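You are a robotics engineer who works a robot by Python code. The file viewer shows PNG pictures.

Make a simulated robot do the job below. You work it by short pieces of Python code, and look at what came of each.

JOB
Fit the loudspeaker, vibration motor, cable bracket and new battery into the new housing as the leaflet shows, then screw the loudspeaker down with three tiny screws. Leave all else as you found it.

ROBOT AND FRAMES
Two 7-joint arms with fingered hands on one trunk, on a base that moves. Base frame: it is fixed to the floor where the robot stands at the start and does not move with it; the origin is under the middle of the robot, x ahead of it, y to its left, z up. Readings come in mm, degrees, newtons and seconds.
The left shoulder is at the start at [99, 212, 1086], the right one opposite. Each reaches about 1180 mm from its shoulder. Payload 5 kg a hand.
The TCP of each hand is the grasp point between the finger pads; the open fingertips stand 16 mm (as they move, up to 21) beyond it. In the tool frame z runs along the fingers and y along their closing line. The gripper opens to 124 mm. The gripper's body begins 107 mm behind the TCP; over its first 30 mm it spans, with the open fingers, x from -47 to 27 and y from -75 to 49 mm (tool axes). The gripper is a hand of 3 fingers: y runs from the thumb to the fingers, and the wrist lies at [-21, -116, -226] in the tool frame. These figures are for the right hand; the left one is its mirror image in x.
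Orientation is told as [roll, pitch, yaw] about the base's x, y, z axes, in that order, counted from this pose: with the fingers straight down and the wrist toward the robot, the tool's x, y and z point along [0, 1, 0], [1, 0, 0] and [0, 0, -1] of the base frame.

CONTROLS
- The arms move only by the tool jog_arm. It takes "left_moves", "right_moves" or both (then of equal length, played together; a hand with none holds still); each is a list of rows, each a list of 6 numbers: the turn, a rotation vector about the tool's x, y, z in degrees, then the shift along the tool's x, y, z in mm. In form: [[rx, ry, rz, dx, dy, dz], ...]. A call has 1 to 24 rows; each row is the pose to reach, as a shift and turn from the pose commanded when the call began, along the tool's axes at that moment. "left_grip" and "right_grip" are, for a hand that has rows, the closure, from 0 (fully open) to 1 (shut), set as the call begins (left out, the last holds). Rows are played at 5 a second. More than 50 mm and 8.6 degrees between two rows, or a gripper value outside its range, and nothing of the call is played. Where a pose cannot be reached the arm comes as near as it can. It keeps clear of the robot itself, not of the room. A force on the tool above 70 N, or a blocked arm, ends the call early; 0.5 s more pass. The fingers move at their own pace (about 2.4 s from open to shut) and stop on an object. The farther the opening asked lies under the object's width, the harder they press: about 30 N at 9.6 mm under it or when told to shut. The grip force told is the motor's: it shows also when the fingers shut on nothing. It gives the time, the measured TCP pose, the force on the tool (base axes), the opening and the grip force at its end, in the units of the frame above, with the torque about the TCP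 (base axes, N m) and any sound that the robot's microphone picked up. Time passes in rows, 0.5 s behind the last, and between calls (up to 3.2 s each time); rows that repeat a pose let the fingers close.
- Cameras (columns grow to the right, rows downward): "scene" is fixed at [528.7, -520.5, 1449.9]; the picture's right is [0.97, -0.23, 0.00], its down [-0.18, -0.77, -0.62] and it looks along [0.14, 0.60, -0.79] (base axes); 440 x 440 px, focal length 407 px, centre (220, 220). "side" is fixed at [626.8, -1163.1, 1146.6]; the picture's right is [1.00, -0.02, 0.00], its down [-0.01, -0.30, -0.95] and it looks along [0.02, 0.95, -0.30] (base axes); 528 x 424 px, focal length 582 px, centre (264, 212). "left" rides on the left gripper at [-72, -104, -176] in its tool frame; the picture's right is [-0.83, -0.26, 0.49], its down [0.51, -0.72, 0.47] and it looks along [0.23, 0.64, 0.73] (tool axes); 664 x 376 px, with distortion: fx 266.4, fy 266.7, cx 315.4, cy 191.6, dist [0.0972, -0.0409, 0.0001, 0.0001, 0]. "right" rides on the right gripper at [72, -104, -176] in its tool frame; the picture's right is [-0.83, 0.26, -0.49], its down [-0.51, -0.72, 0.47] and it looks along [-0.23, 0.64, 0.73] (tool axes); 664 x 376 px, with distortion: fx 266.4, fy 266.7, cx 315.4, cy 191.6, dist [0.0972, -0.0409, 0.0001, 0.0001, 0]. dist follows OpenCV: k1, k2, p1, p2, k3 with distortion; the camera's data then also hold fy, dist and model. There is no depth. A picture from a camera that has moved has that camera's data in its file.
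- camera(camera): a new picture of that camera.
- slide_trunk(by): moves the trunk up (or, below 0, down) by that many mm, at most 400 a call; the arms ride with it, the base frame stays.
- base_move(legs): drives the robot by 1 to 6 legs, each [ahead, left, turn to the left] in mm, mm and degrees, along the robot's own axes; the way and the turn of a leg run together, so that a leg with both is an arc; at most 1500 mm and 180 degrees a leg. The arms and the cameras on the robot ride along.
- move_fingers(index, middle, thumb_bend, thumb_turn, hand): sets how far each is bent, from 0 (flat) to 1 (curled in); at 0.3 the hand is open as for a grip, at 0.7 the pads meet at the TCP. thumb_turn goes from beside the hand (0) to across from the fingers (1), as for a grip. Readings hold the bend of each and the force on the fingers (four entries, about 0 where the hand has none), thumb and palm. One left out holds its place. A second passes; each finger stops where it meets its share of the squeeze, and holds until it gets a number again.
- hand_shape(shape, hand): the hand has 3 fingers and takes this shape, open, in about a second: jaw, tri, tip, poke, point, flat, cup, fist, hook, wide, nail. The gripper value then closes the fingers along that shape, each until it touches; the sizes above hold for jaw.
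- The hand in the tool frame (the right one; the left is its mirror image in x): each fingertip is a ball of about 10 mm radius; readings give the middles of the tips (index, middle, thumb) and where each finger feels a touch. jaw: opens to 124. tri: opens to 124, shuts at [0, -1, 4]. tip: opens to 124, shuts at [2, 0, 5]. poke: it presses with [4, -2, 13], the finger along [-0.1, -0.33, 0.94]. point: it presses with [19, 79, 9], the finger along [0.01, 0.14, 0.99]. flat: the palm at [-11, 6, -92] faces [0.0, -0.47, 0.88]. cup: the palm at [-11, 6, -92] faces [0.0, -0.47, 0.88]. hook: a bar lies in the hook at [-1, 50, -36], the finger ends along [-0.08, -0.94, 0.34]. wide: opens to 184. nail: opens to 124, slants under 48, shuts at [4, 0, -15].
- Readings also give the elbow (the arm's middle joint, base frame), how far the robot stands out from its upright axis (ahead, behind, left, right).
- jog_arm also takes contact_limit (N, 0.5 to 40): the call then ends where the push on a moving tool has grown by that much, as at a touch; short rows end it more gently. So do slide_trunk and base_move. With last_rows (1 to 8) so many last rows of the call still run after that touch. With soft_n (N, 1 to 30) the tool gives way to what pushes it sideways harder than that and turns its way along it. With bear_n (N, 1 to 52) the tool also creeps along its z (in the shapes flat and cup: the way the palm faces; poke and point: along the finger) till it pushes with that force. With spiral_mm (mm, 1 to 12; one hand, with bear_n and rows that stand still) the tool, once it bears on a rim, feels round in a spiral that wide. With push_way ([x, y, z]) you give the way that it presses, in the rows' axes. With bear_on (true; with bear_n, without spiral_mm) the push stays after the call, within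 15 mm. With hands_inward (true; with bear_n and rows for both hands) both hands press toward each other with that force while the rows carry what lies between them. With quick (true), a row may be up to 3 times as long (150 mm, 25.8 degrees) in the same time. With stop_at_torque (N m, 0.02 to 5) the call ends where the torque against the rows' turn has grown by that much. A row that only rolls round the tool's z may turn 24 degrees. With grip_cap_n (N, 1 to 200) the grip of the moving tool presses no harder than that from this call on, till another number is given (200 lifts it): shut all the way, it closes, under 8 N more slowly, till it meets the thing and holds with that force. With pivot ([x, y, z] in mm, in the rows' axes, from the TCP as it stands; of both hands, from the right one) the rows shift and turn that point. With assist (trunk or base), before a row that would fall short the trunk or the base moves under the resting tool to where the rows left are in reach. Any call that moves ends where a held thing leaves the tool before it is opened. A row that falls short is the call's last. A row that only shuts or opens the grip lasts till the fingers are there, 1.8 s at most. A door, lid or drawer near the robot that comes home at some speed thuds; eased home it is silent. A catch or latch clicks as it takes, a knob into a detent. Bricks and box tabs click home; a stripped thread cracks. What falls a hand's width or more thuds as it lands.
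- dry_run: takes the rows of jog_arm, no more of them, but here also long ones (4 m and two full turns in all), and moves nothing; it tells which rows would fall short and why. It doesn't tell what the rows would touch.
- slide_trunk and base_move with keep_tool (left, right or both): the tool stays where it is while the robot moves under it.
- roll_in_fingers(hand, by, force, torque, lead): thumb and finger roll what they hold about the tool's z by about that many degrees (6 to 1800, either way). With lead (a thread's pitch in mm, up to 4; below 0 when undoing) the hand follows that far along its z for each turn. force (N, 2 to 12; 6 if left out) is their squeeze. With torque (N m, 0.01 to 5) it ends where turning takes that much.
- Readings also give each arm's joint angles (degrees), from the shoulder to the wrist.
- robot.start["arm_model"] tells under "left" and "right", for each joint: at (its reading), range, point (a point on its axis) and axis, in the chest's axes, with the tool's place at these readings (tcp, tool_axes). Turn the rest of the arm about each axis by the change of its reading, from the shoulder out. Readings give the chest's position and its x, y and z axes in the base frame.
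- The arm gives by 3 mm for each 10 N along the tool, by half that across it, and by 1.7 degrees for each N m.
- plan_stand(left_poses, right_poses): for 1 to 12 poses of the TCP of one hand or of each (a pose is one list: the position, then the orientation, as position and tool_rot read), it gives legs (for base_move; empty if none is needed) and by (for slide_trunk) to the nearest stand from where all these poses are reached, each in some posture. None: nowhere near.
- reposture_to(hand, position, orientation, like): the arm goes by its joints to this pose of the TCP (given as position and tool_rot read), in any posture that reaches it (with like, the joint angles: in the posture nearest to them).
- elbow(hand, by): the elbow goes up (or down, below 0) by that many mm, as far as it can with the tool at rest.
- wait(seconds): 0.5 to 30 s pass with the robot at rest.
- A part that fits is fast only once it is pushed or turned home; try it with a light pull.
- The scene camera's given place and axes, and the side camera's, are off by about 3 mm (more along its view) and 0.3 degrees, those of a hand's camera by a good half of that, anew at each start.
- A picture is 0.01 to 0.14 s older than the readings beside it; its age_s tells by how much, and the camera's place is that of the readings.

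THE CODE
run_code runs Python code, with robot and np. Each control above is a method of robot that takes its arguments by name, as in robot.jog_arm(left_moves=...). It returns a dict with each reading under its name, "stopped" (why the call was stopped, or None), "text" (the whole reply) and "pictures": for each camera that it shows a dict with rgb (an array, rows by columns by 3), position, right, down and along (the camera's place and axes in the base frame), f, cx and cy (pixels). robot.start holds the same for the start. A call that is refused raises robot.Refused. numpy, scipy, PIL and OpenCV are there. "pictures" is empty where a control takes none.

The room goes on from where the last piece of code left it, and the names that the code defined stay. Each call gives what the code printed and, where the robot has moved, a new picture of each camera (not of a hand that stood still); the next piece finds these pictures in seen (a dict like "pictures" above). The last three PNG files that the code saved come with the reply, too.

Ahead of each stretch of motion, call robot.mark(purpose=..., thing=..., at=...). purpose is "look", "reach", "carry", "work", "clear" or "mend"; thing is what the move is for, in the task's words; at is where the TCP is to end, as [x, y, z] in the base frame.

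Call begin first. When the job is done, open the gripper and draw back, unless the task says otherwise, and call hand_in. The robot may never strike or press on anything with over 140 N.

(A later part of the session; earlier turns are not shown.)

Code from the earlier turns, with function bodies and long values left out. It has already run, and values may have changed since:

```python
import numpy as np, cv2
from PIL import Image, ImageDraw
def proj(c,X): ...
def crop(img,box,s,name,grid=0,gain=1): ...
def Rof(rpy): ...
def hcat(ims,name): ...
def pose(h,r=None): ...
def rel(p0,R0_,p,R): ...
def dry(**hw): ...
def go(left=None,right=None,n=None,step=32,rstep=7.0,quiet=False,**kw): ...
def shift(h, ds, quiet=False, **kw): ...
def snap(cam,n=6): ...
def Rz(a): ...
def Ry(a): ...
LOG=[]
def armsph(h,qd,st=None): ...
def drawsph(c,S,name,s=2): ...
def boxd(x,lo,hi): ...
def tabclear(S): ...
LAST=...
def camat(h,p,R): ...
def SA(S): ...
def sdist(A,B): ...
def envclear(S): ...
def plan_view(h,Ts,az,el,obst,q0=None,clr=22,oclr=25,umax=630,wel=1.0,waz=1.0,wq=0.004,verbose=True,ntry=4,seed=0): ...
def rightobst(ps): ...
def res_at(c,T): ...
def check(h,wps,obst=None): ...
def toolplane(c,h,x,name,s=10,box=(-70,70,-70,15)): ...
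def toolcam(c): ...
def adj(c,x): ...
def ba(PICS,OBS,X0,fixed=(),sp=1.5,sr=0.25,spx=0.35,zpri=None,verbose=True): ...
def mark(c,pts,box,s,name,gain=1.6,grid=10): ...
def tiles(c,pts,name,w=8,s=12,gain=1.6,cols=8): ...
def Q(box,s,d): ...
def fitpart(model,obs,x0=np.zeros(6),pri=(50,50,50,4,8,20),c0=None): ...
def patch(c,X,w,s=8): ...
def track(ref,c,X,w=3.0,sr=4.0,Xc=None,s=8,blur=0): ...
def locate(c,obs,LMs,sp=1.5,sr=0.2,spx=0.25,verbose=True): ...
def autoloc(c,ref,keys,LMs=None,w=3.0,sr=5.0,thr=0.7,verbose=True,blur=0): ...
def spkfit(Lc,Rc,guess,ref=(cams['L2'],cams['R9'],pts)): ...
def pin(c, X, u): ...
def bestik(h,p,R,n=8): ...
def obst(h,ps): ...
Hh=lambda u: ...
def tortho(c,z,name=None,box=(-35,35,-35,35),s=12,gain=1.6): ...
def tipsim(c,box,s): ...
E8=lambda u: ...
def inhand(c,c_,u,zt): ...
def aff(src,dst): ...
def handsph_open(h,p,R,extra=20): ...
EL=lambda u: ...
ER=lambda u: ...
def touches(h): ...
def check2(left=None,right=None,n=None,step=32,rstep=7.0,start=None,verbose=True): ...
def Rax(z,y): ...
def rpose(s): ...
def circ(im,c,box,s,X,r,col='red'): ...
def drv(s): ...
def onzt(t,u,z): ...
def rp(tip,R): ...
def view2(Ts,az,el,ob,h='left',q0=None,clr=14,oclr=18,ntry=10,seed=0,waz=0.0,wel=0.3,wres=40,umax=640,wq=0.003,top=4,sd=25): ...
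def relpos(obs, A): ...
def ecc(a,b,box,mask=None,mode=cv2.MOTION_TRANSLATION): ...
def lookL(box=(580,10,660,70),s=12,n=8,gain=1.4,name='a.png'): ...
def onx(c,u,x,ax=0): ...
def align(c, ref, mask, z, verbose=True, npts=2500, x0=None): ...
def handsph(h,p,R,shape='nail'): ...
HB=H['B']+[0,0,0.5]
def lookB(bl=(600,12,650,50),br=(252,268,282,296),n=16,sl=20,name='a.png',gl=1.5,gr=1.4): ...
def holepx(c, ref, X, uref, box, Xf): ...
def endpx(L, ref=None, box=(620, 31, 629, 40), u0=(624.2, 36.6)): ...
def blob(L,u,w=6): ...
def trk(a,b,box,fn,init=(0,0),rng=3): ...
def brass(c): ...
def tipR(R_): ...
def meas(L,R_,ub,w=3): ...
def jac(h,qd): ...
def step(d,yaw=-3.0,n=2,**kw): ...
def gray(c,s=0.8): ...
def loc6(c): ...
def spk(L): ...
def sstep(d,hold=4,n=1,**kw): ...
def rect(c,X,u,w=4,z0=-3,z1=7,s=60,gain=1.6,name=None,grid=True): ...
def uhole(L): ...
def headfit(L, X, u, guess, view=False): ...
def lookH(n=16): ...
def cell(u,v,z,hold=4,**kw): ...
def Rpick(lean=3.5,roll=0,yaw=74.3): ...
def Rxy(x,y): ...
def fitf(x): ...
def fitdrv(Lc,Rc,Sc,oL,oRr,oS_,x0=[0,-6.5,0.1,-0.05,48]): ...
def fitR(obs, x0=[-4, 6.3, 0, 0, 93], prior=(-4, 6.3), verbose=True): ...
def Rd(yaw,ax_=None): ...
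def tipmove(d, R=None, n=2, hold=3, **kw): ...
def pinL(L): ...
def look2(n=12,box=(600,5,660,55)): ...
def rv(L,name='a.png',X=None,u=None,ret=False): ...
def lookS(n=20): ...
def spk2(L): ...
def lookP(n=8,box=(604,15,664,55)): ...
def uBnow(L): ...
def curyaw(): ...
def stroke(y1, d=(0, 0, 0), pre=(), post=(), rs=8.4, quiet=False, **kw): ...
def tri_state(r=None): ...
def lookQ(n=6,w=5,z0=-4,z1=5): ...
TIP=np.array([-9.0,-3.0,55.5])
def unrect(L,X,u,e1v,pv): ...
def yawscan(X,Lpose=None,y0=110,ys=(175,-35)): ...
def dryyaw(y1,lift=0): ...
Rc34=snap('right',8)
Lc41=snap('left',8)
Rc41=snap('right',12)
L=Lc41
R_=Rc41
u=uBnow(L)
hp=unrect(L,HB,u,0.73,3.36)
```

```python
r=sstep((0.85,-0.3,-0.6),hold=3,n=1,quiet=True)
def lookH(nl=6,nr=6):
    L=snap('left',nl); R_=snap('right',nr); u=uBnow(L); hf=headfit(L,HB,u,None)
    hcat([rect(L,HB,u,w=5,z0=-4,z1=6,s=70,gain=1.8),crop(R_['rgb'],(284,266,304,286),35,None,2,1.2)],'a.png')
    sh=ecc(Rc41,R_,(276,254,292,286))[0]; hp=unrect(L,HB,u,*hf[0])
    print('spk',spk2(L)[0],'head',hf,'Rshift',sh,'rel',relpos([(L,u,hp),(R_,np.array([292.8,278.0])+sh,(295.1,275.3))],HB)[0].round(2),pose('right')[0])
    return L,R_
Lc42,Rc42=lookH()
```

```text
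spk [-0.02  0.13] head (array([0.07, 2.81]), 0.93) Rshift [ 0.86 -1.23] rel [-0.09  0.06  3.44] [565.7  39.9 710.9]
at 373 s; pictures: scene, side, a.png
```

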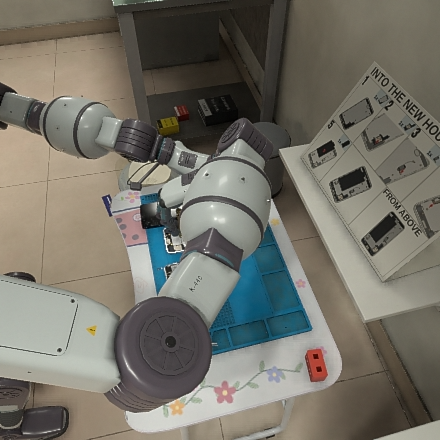

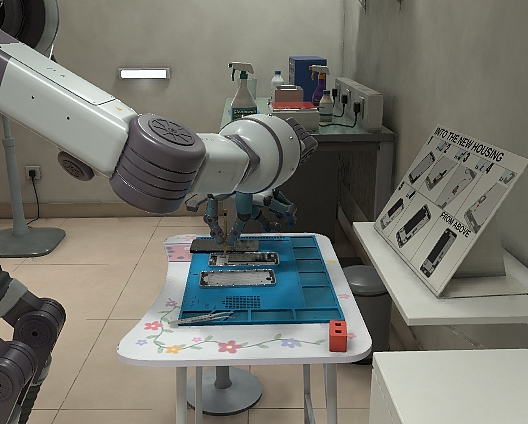

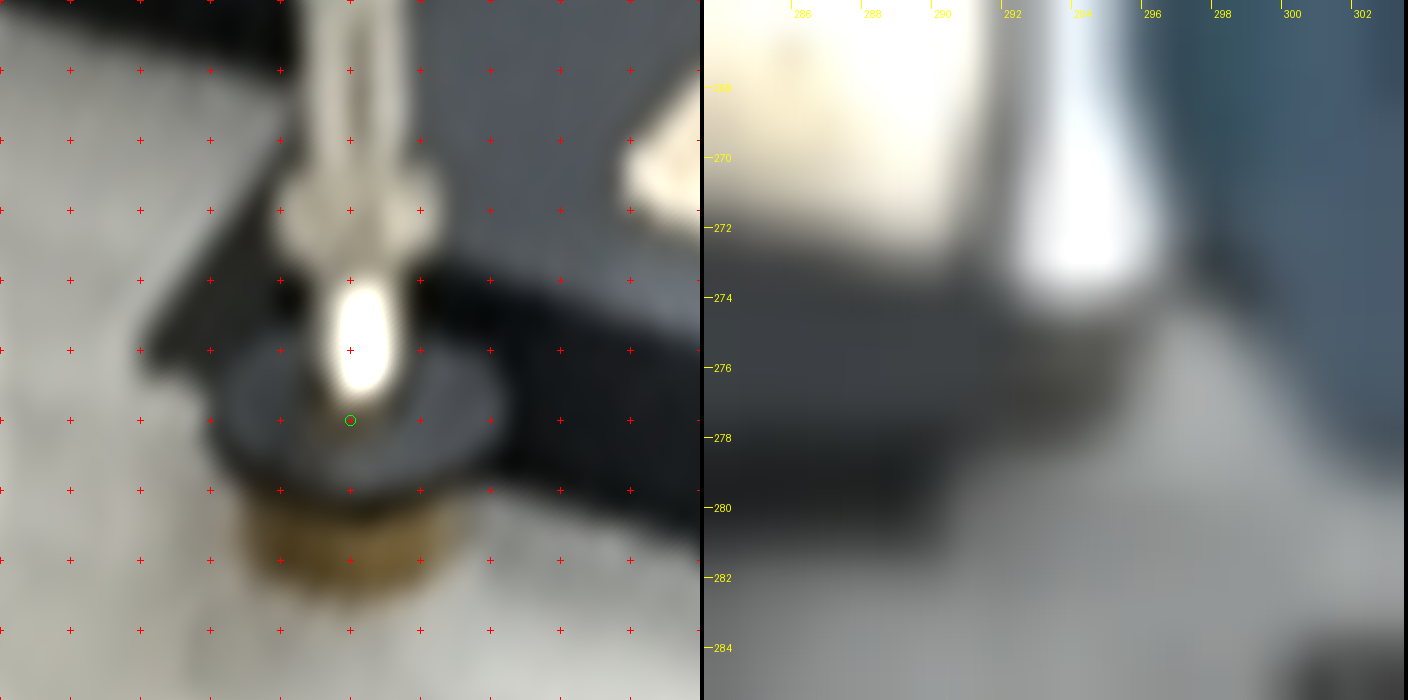

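```python
r=sstep((0,0,-1.1),hold=3,n=2,quiet=True)
Lc43,Rc43=lookH(3,2)
```

```text
spk [-0.05  0.12] head (array([0.03, 2.07]), 0.96) Rshift [ 1.32 -1.8 ] rel [ 0.05 -0.01  2.46] [564.6  40.1 710.4]
at 374 s; pictures: scene, side, a.png
```

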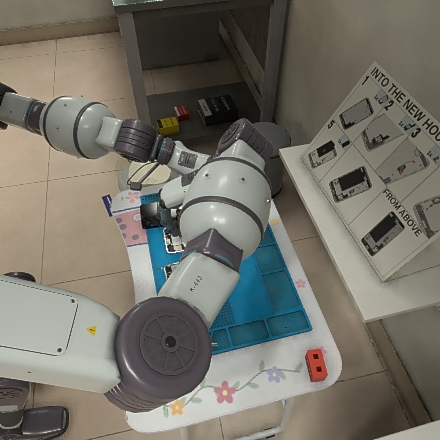

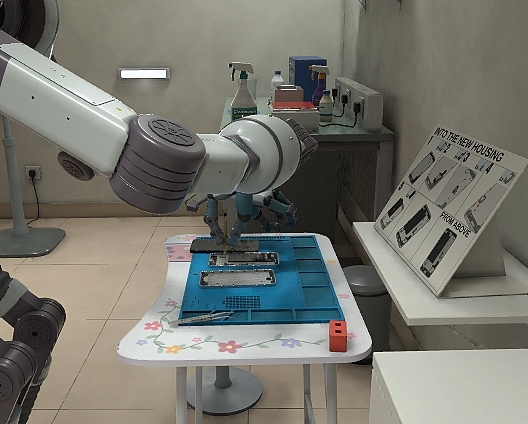

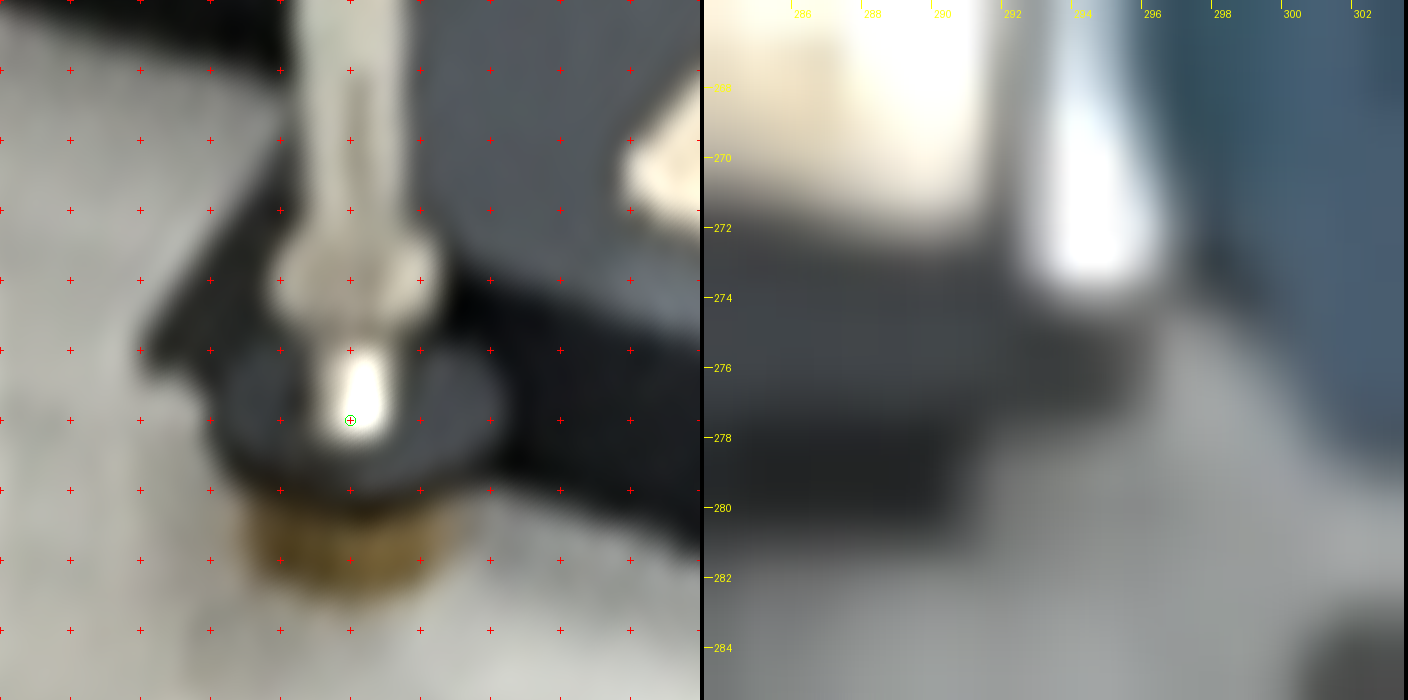

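```python
robot.mark(purpose='work',thing='first screw into the loudspeaker middle boss',at=[565,40,708])
r=sstep((0,0,-1.1),hold=3,n=2,quiet=True); print(r['right_mean force'],r['right_finger forces'])
Lc44,Rc44=lookH(2,1)
```

```text
[0.33, 0.0, 0.28] [1.6, 2.3, 0.0, 0.0, 3.0, 0.1]
spk [-0.13  0.15] head (array([0.09, 1.69]), 0.78) Rshift [ 1.68 -2.27] rel [ 0.2  -0.18  1.84] [565.1  40.4 710.2]
at 377 s; pictures: scene, side, a.png
```

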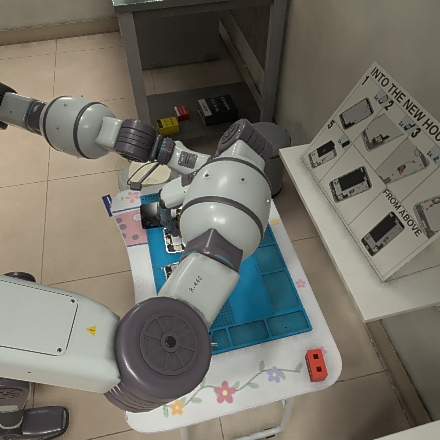

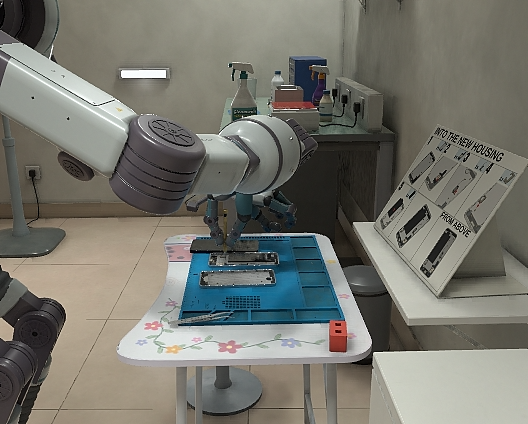

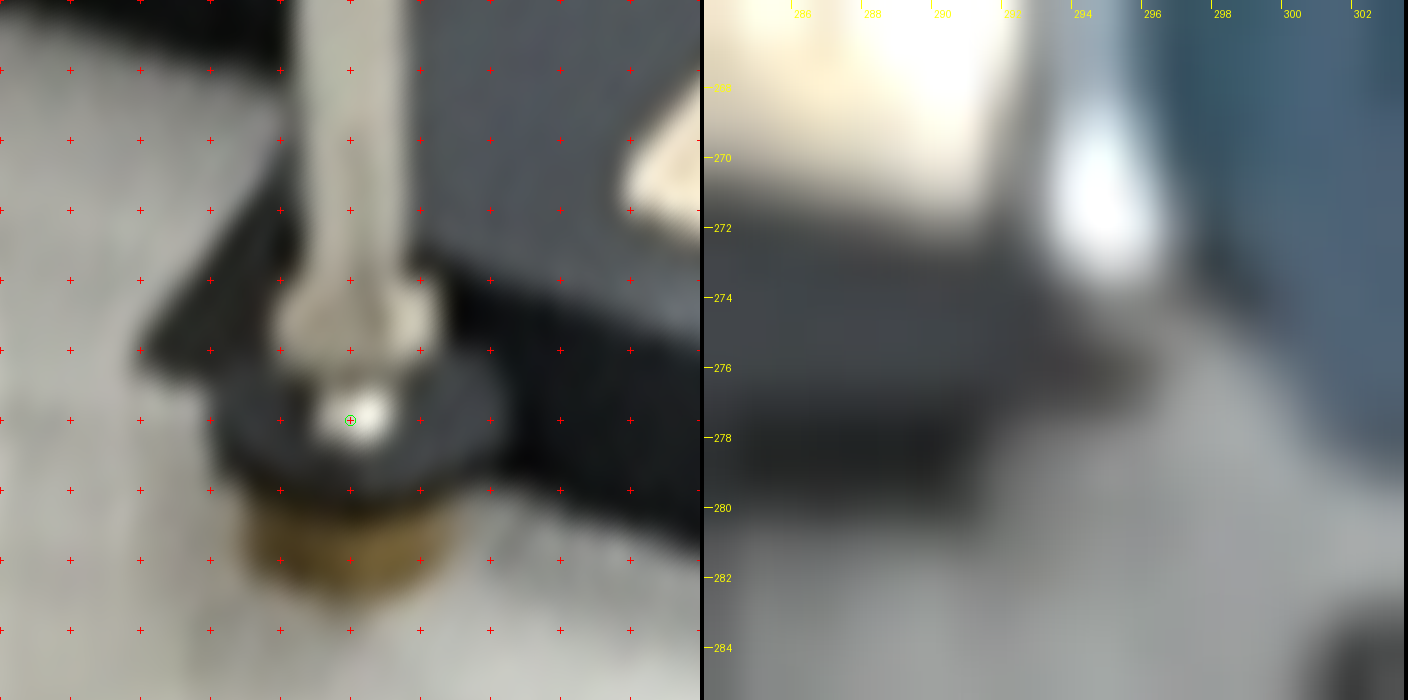

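```python
r=stroke(142,d=(0,0,-0.3),post=[(0,0,0)]*2,rs=6.5)
def lookL(n=2,X=HB):
    L=snap('left',n); u=uBnow(L); rect(L,X,u,w=5,z0=-4,z1=7,s=70,gain=1.8,name='a.png'); print('spk',spk2(L)[0],headfit(L,X,u,None)); return L
Lc45=lookL()
```

```text
t 382.6 yaw 142.2 None F [0.1, -0.2, -0.5] [0.18, 0.23, 0.14] T [0.04, 0.0, 0.01] ff [1.5, 2.3, 0.0, 0.1, 2.9, 0.0] tipz [564.4  45.2 653.6] []
spk [-0.12 -0.13] (array([-1.53,  4.41]), 0.5)
at 384 s; pictures: scene, right, side, a.png
```

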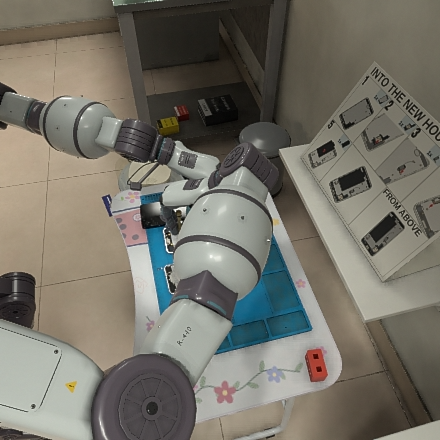

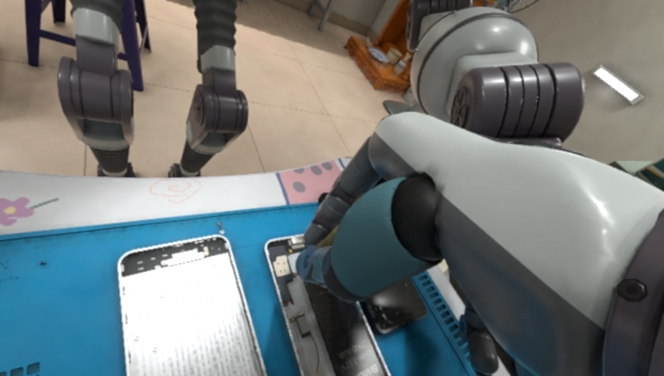

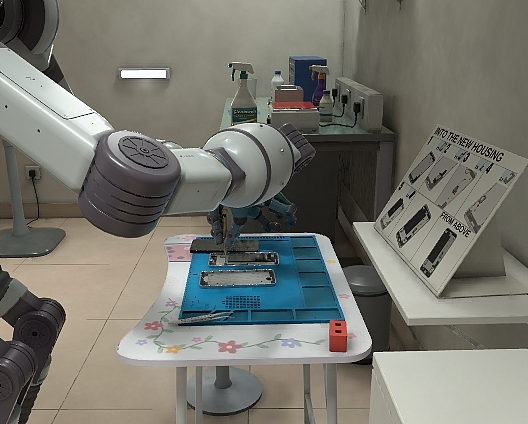

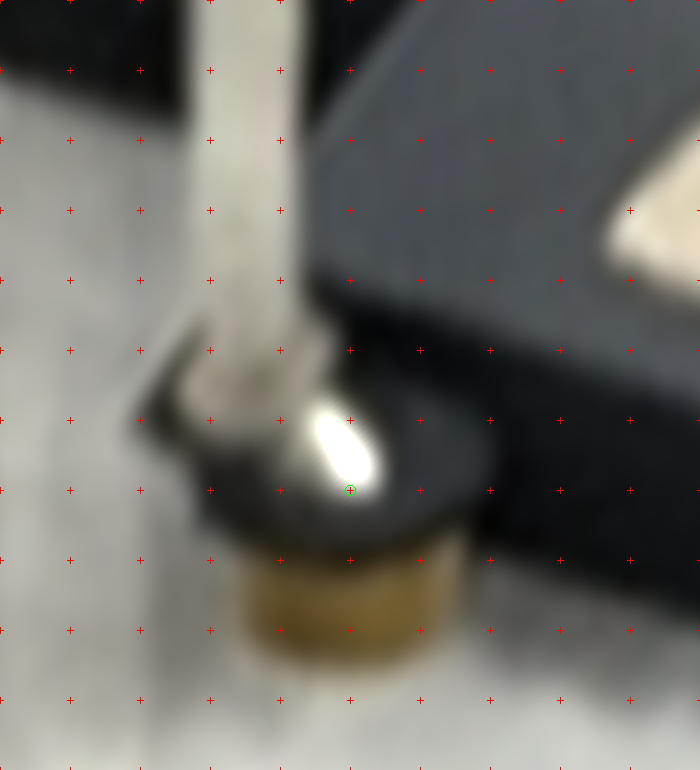

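```python
Rc45=snap('right',2)
hcat([crop(Rc45['rgb'],(276,256,308,290),26,None,2,1.2)],'a.png')
print(proj(Rc45,HB), proj(Rc44,HB), proj(Rc42,HB),proj(Rc41,HB),LAST['t'])
```

```text
[294.48 272.28] [296.96 275.13] [295.64 275.61] [295.37 276.05] 382.6
at 388 s; pictures: a.png
```

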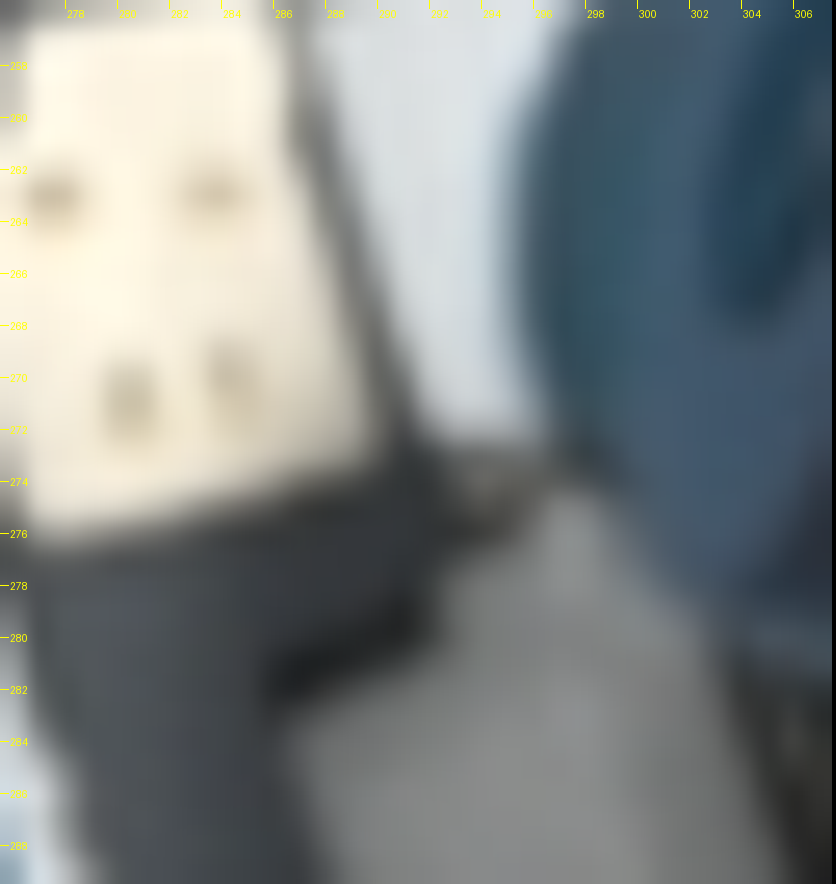

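```python
def planeimg(c,x0,x1,y0,y1,z,s=4):
    xs=x0+(np.arange(int((x1-x0)*s))+.5)/s; ys=y0+(np.arange(int((y1-y0)*s))+.5)/s
    G=np.stack(np.broadcast_arrays(xs[None,:],ys[:,None],z+0*xs[None,:]),-1); U=proj(c,G).astype(np.float32)
    return cv2.remap(np.asarray(c['rgb'],np.float32),U[...,0],U[...,1],cv2.INTER_CUBIC)
RREF=pin(Rc41,HB,np.array([292.8,278.0]))
def pinR(c,box=(541,566,25,42.5),z=653.7,show=False):
    A=planeimg(RREF,*box,z).mean(2); d=dict(c); d['position']=np.array(c['position'],float)
    f=lambda I:(lambda g:(g-g.mean())/g.std())(np.log(I+15)).astype(np.float32)
    for it in range(3):
        m=6 if it==0 else 1.5
        B=planeimg(d,box[0]-m,box[1]+m,box[2]-m,box[3]+m,z).mean(2)
        M=cv2.matchTemplate(f(B),f(A),cv2.TM_CCOEFF_NORMED); i,j=np.unravel_index(M.argmax(),M.shape)
        sp=lambda a,b,c_:.5*(a-c_)/(a-2*b+c_)
        di=sp(M[i-1,j],M[i,j],M[i+1,j]) if 0<i<M.shape[0]-1 else 0; dj=sp(M[i,j-1],M[i,j],M[i,j+1]) if 0<j<M.shape[1]-1 else 0
        d['position']=d['position']-np.array([(j+dj)/4-m,(i+di)/4-m,0])
    if show: hcat([Image.fromarray(np.clip(planeimg(q,535,575,20,55,z,12),0,255).astype(np.uint8)[::-1]) for q in (RREF,d)],'b.png')
    return d,round(float(M.max()),2)
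for c in (Rc42,Rc43,Rc44,Rc45):
    d,q=pinR(c,show=True); print(q,proj(d,HB).round(2))
L=Lc45;u=uBnow(L)
print(relpos([(L,u,unrect(L,HB,u,-1.45,1.6)),(Rc45,proj(d,HB),(295.1,275.3))],HB))
```

```text
1.0 [293.74 276.77]
1.0 [294.16 276.22]
1.0 [294.62 275.83]
0.97 [294.32 275.  ]
(array([1.21, 0.04, 1.54]), [array([ 1.2 , -0.91]), array([0.27, 0.3 ])])
at 388 s; pictures: b.png
```

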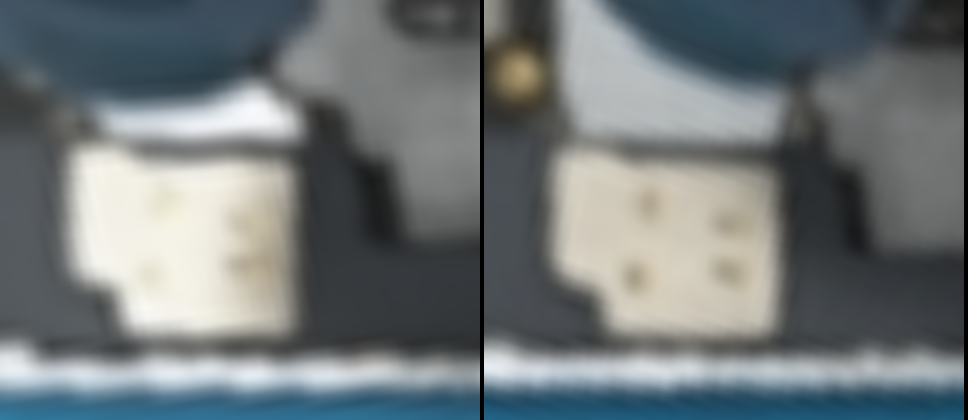

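```python
def lookH(nl=2,nr=1,X=HB):
    L=snap('left',nl); R_=snap('right',nr); u=uBnow(L); hf=headfit(L,HB,u,None)
    rect(L,HB,u,w=5,z0=-4,z1=7,s=70,gain=1.8,name='a.png')
    d,q=pinR(R_); hp=unrect(L,HB,u,*hf[0]); rl=relpos([(L,u,hp),(R_,proj(d,HB),(295.1,275.3))],HB)
    print('spk',spk2(L)[0],'head',hf,'Rlug',proj(d,HB).round(2),q,'rel',rl[0].round(2),rl[1][0].round(1),pose('right')[0])
    return L,R_
r=sstep((-1.3,-0.25,0.1),hold=3,n=2,quiet=True); print(r['right_mean force'],r['right_finger forces'])
Lc46,Rc46=lookH()
```

```text
[-0.04, -0.13, -0.52] [1.6, 2.4, 0.0, 0.0, 2.9, 0.1]
spk [-0.09 -0.14] head (array([-0.21,  4.51]), 0.68) Rlug [295.18 276.1 ] 0.97 rel [ 0.75 -1.81  4.08] [ 1.5 -1.1] [561.9  38.4 708.1]
at 391 s; pictures: scene, side, a.png
```

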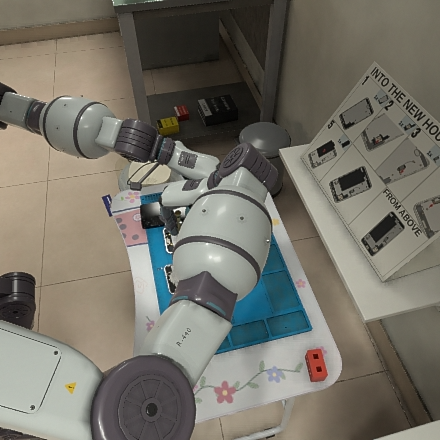

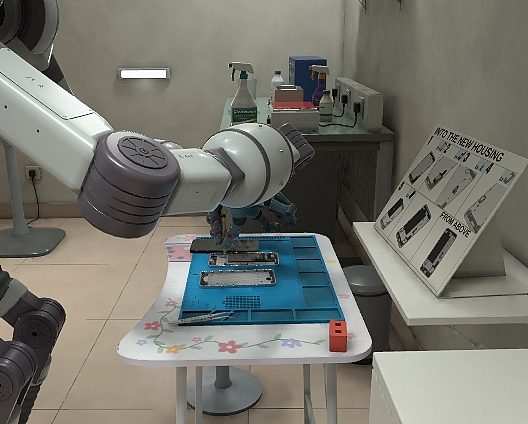

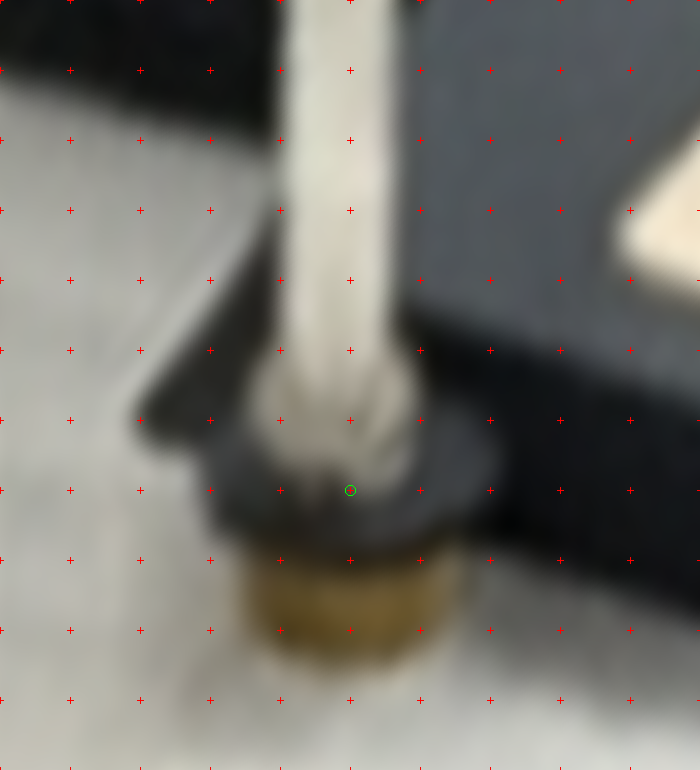

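```python
L=Lc46;u=uBnow(L); d,q=pinR(Rc46)
print(relpos([(L,u,unrect(L,HB,u,-0.2,1.15)),(Rc46,proj(d,HB),(295.1,275.3))],HB))
hcat([crop(Rc46['rgb'],(286,264,308,284),25,None,2,1.5),crop(Rc45['rgb'],(286,264,308,284),25,None,2,1.5),crop(Rc44['rgb'],(286,264,308,284),25,None,2,1.5)],'a.png')
# lean of the driver in the left view, larger window
hcat([rect(c,HB,uBnow(c),w=5,z0=-4,z1=14,s=36,gain=1.6) for c in (Lc44,Lc45,Lc46)],'b.png')
tri_state()
```

```text
(array([-0.07, -0.27,  1.22]), [array([ 1.29, -0.91]), array([0.3 , 0.29])])
centre [-4.1  1.4] gaps im,mt,ti [101. 131. 128.] ff [1.6 2.4 2.9] normal [-0.15 -0.1   0.98]
at 391 s; pictures: a.png, b.png
```

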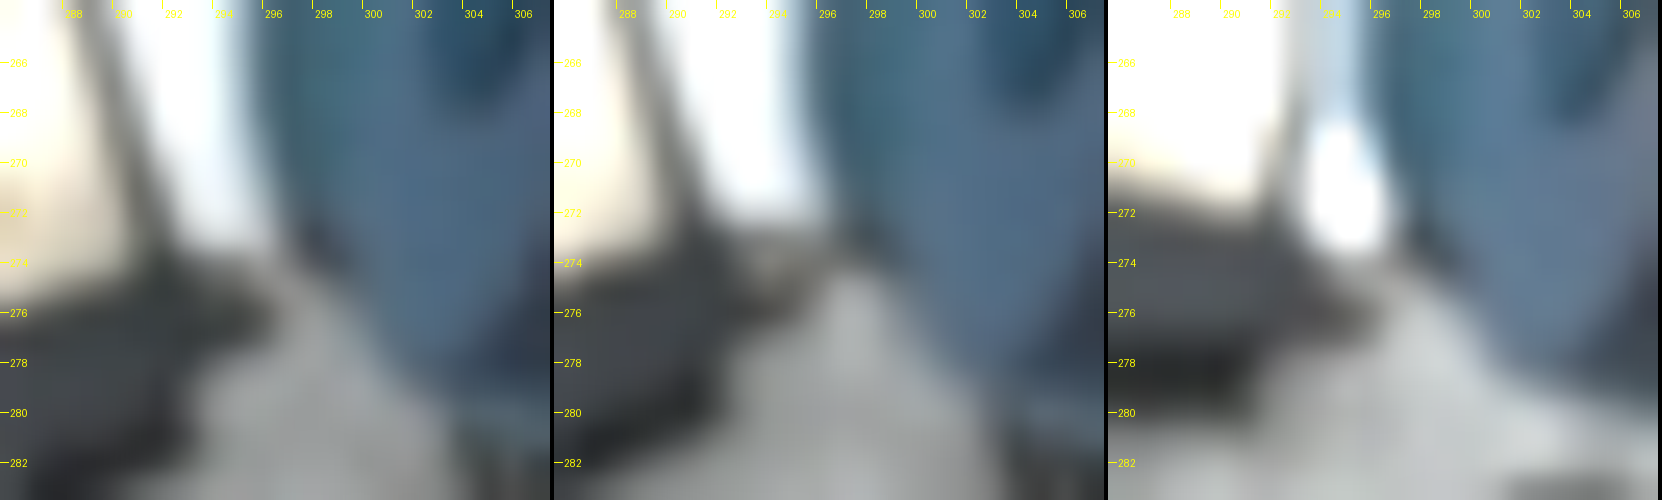

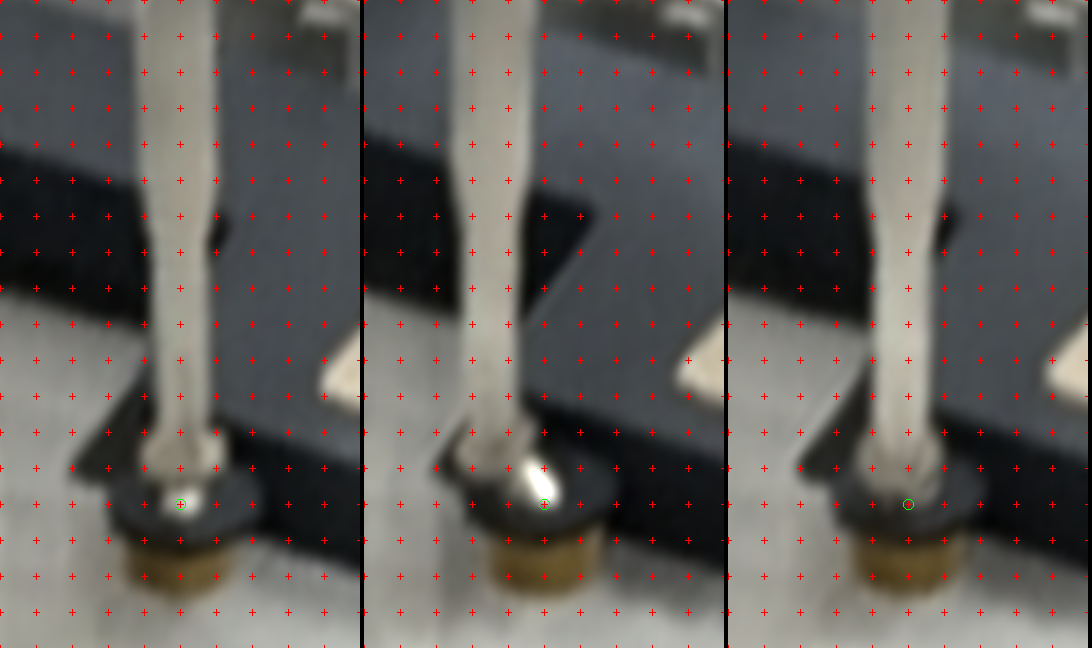

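```python
r=sstep((0.25,-0.75,0.0),hold=3,n=1,quiet=True); print(r['right_mean force'],r['right_finger forces'])
Lc47,Rc47=lookH()
```

```text
[-0.3, -0.1, -0.7] [1.7, 2.2, 0.0, 0.1, 2.9, 0.0]
spk [-0.32 -0.16] head (array([-0.08,  4.27]), 0.68) Rlug [295.1  276.06] 0.97 rel [ 0.67 -1.71  3.91] [ 1.1 -0.8] [561.9  38.4 708.2]
at 397 s; pictures: scene, side, a.png
```

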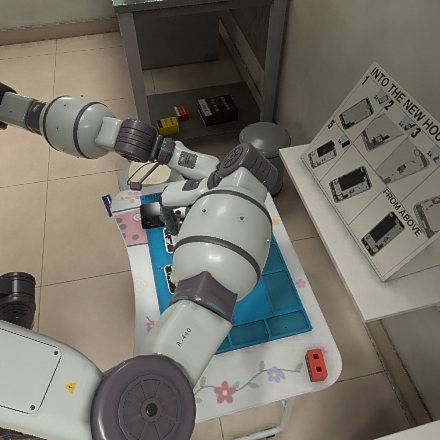

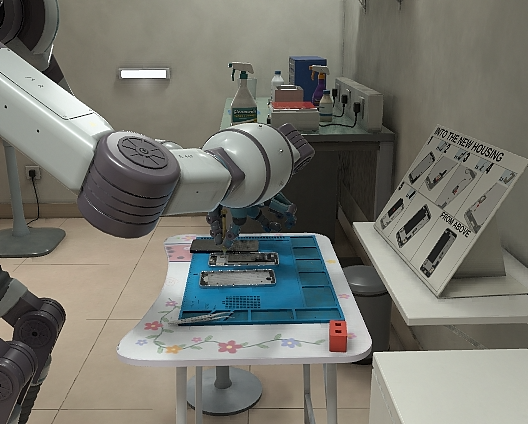

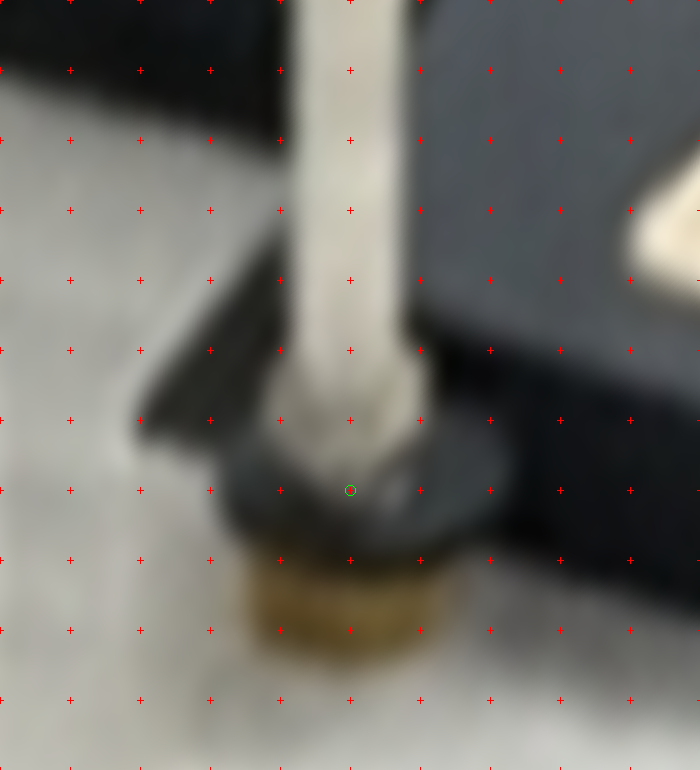

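```python
r=sstep((0.3,-0.6,0.0),hold=3,n=1,quiet=True); print(r['right_mean force'],r['right_finger forces'])
Lc48,Rc48=lookH(1,1)
```

```text
[-0.26, -0.35, -0.16] [1.6, 2.2, 0.0, 0.0, 2.8, 0.1]
spk [-0.22 -0.14] head (array([-0.15,  1.95]), 0.86) Rlug [296.03 275.08] 0.97 rel [ 0.63 -1.51  1.24] [ 1.1 -0.9] [562.4  38.1 706.7]
at 399 s; pictures: scene, side, a.png
```

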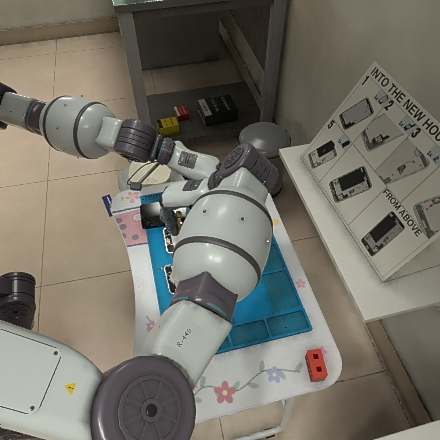

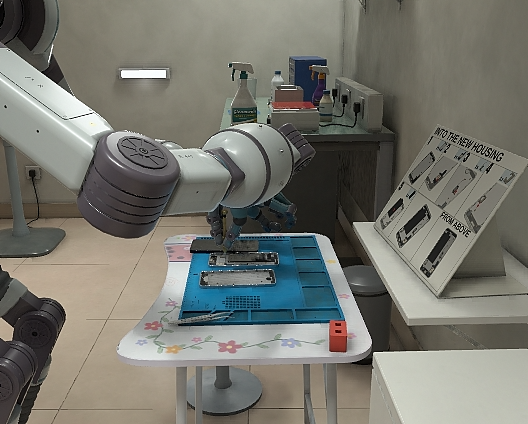

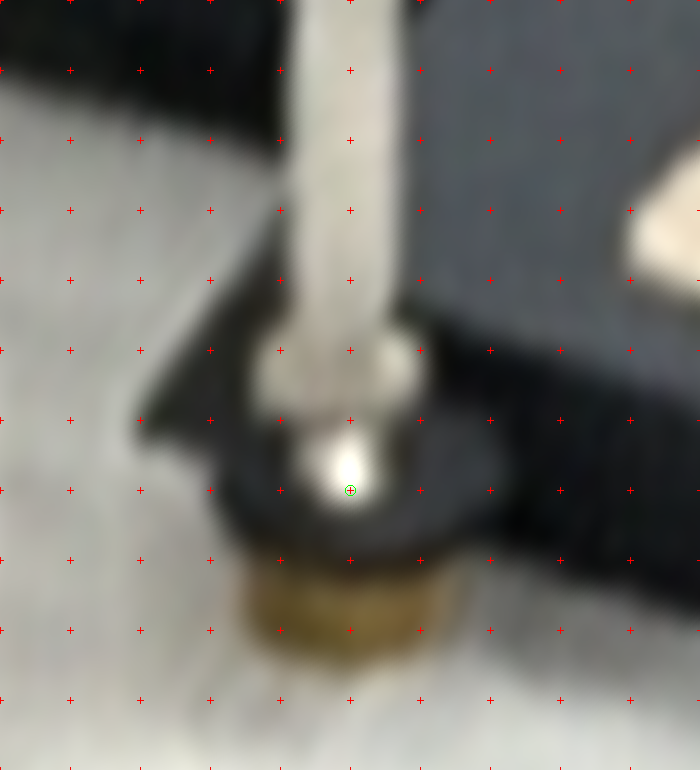

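```python
r=sstep((-0.15,0.15,-0.9),hold=4,n=2,quiet=True); print(r['right_mean force'],r['right_finger forces'])
Lc49,Rc49=lookH(1,1)
```

```text
[0.15, -0.09, 1.95] [1.7, 2.4, 0.1, 0.0, 3.0, 0.1]
spk [-0.13  0.09] head (array([-0.24,  1.91]), 0.86) Rlug [296.27 275.21] 0.97 rel [ 0.57 -1.57  1.16] [ 1.7 -1.2] [562.2  38.3 706.2]
at 404 s; pictures: scene, side, a.png
```

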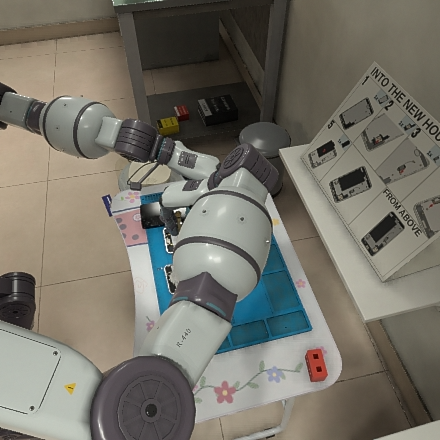

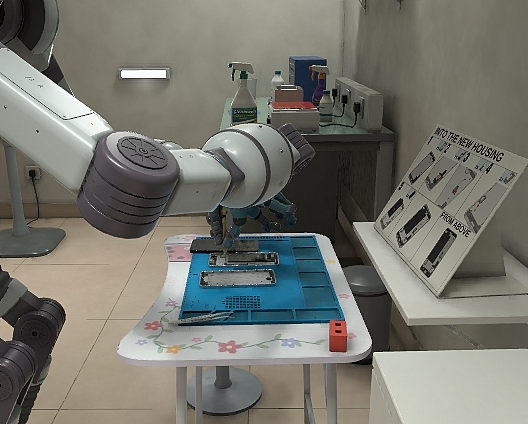

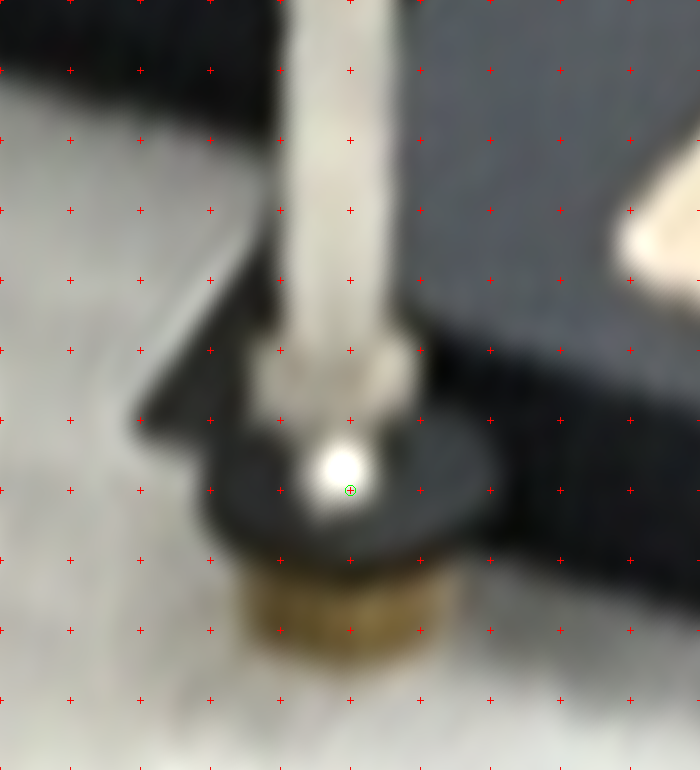

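```python
r=stroke(120,post=[(0,0,0)]*2,rs=3.0,bear_n=2.0)
Lc50,Rc50=lookH(1,1); tri_state()
```

```text
t 406.3 yaw 120.2 None F [0.4, -0.7, 0.8] [0.36, -0.09, 1.66] T [0.02, 0.05, -0.03] ff [1.9, 2.5, 0.1, 0.1, 3.1, 0.1] tipz [562.1  42.3 652.1] []
spk [-0.26  0.14] head (array([-0.84,  4.37]), 0.59) Rlug [296.16 274.03] 0.95 rel [ 1.39 -2.86  2.86] [ 3.7 -2.2] [560.6  38.6 708.3]
centre [-4.   1.3] gaps im,mt,ti [100. 131. 129.] ff [1.9 2.5 3.1] normal [-0.15 -0.1   0.98]
at 406 s; pictures: scene, right, side, a.png
```

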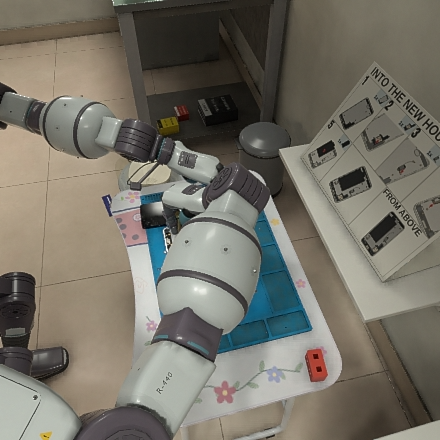

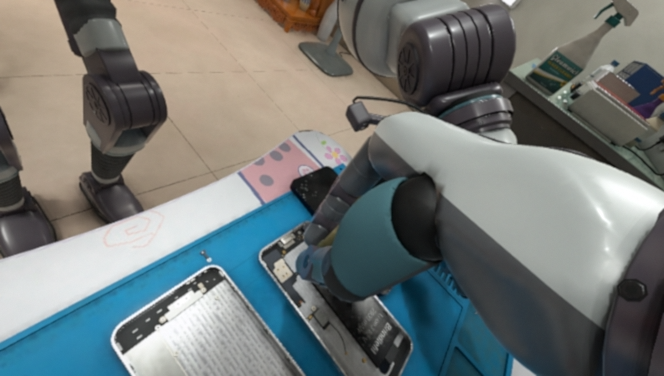

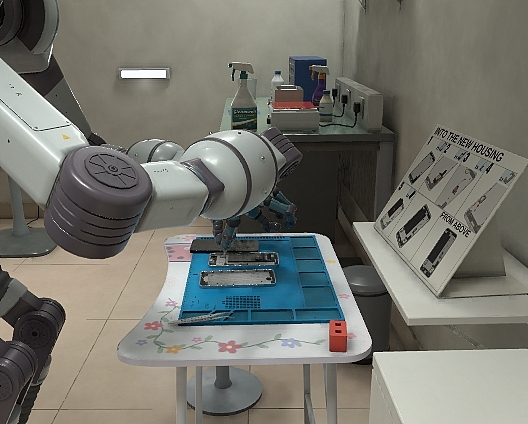

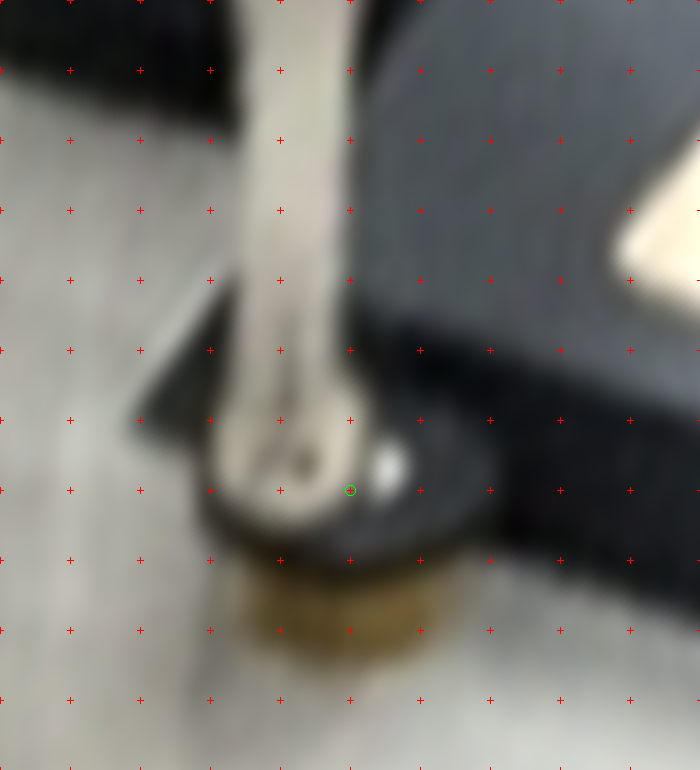

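```python
L=Lc50;u=uBnow(L); d,q=pinR(Rc50)
print(relpos([(L,u,unrect(L,HB,u,-0.9,0.55)),(Rc50,proj(d,HB),(295.1,275.3))],HB))
for l in LOG[-9:]:
    if 'right_position' in l: 
        p=np.array(l['right_position']); R=Rof(l['right_tool_rot']); print(l['t'],(p+R@TIP).round(1),l['right_joint angles'])
robot.mark(purpose='mend',thing='first screw (set upright in its hole)',at=[560.4,37.7,709.8])
r=shift('right',[(0,0,0.7),(-0.1,-0.3,1.3),(-0.2,-0.6,1.5)]+[(-0.2,-0.6,1.5)]*3,quiet=True); print(r['right_mean force'],r['right_finger forces'])
Lc51,Rc51=lookH(1,1)
```

```text
(array([ 0.88, -1.08, -0.47]), [array([ 2.42, -1.38]), array([0.67, 0.35])])
373.1 [563.5  43.4 654.7] [90.7, 18.1, -80.2, 83.7, 102.7, -101.3, -98.5]
374.2 [562.4  43.6 654.2] [90.6, 18.1, -80.2, 83.6, 102.6, -101.3, -98.5]
375.3 [562.9  43.9 654. ] [90.6, 18.1, -80.2, 83.5, 102.6, -101.3, -98.6]
382.6 [564.4  45.2 653.6] [86.4, 25.0, -75.2, 89.6, 102.5, -87.3, -80.9]
388.8 [562.1  43.  652. ] [86.3, 25.1, -75.2, 89.9, 102.5, -87.3, -80.9]
395.6 [562.   42.9 652.1] [86.3, 25.1, -75.2, 89.9, 102.5, -87.3, -80.9]
397.4 [562.5  42.6 650.6] [86.3, 25.2, -75.1, 89.8, 102.5, -87.4, -81.0]
404.1 [562.4  42.9 650.1] [86.3, 25.2, -75.1, 89.8, 102.4, -87.3, -81.1]
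406.3 [562.1  42.3 652.1] [82.2, 30.7, -71.7, 96.7, 97.8, -74.6, -63.2]
[0.14, -0.12, -0.27] [1.8, 2.3, 0.0, 0.0, 3.1, 0.0]
spk [-0.15  0.07] head (array([-0.49,  1.89]), 0.69) Rlug [295.74 274.63] 0.95 rel [ 0.67 -1.33  1.1 ] [ 2.1 -1.1] [561.1  38.7 708.4]
at 408 s; pictures: scene, side, a.png
```

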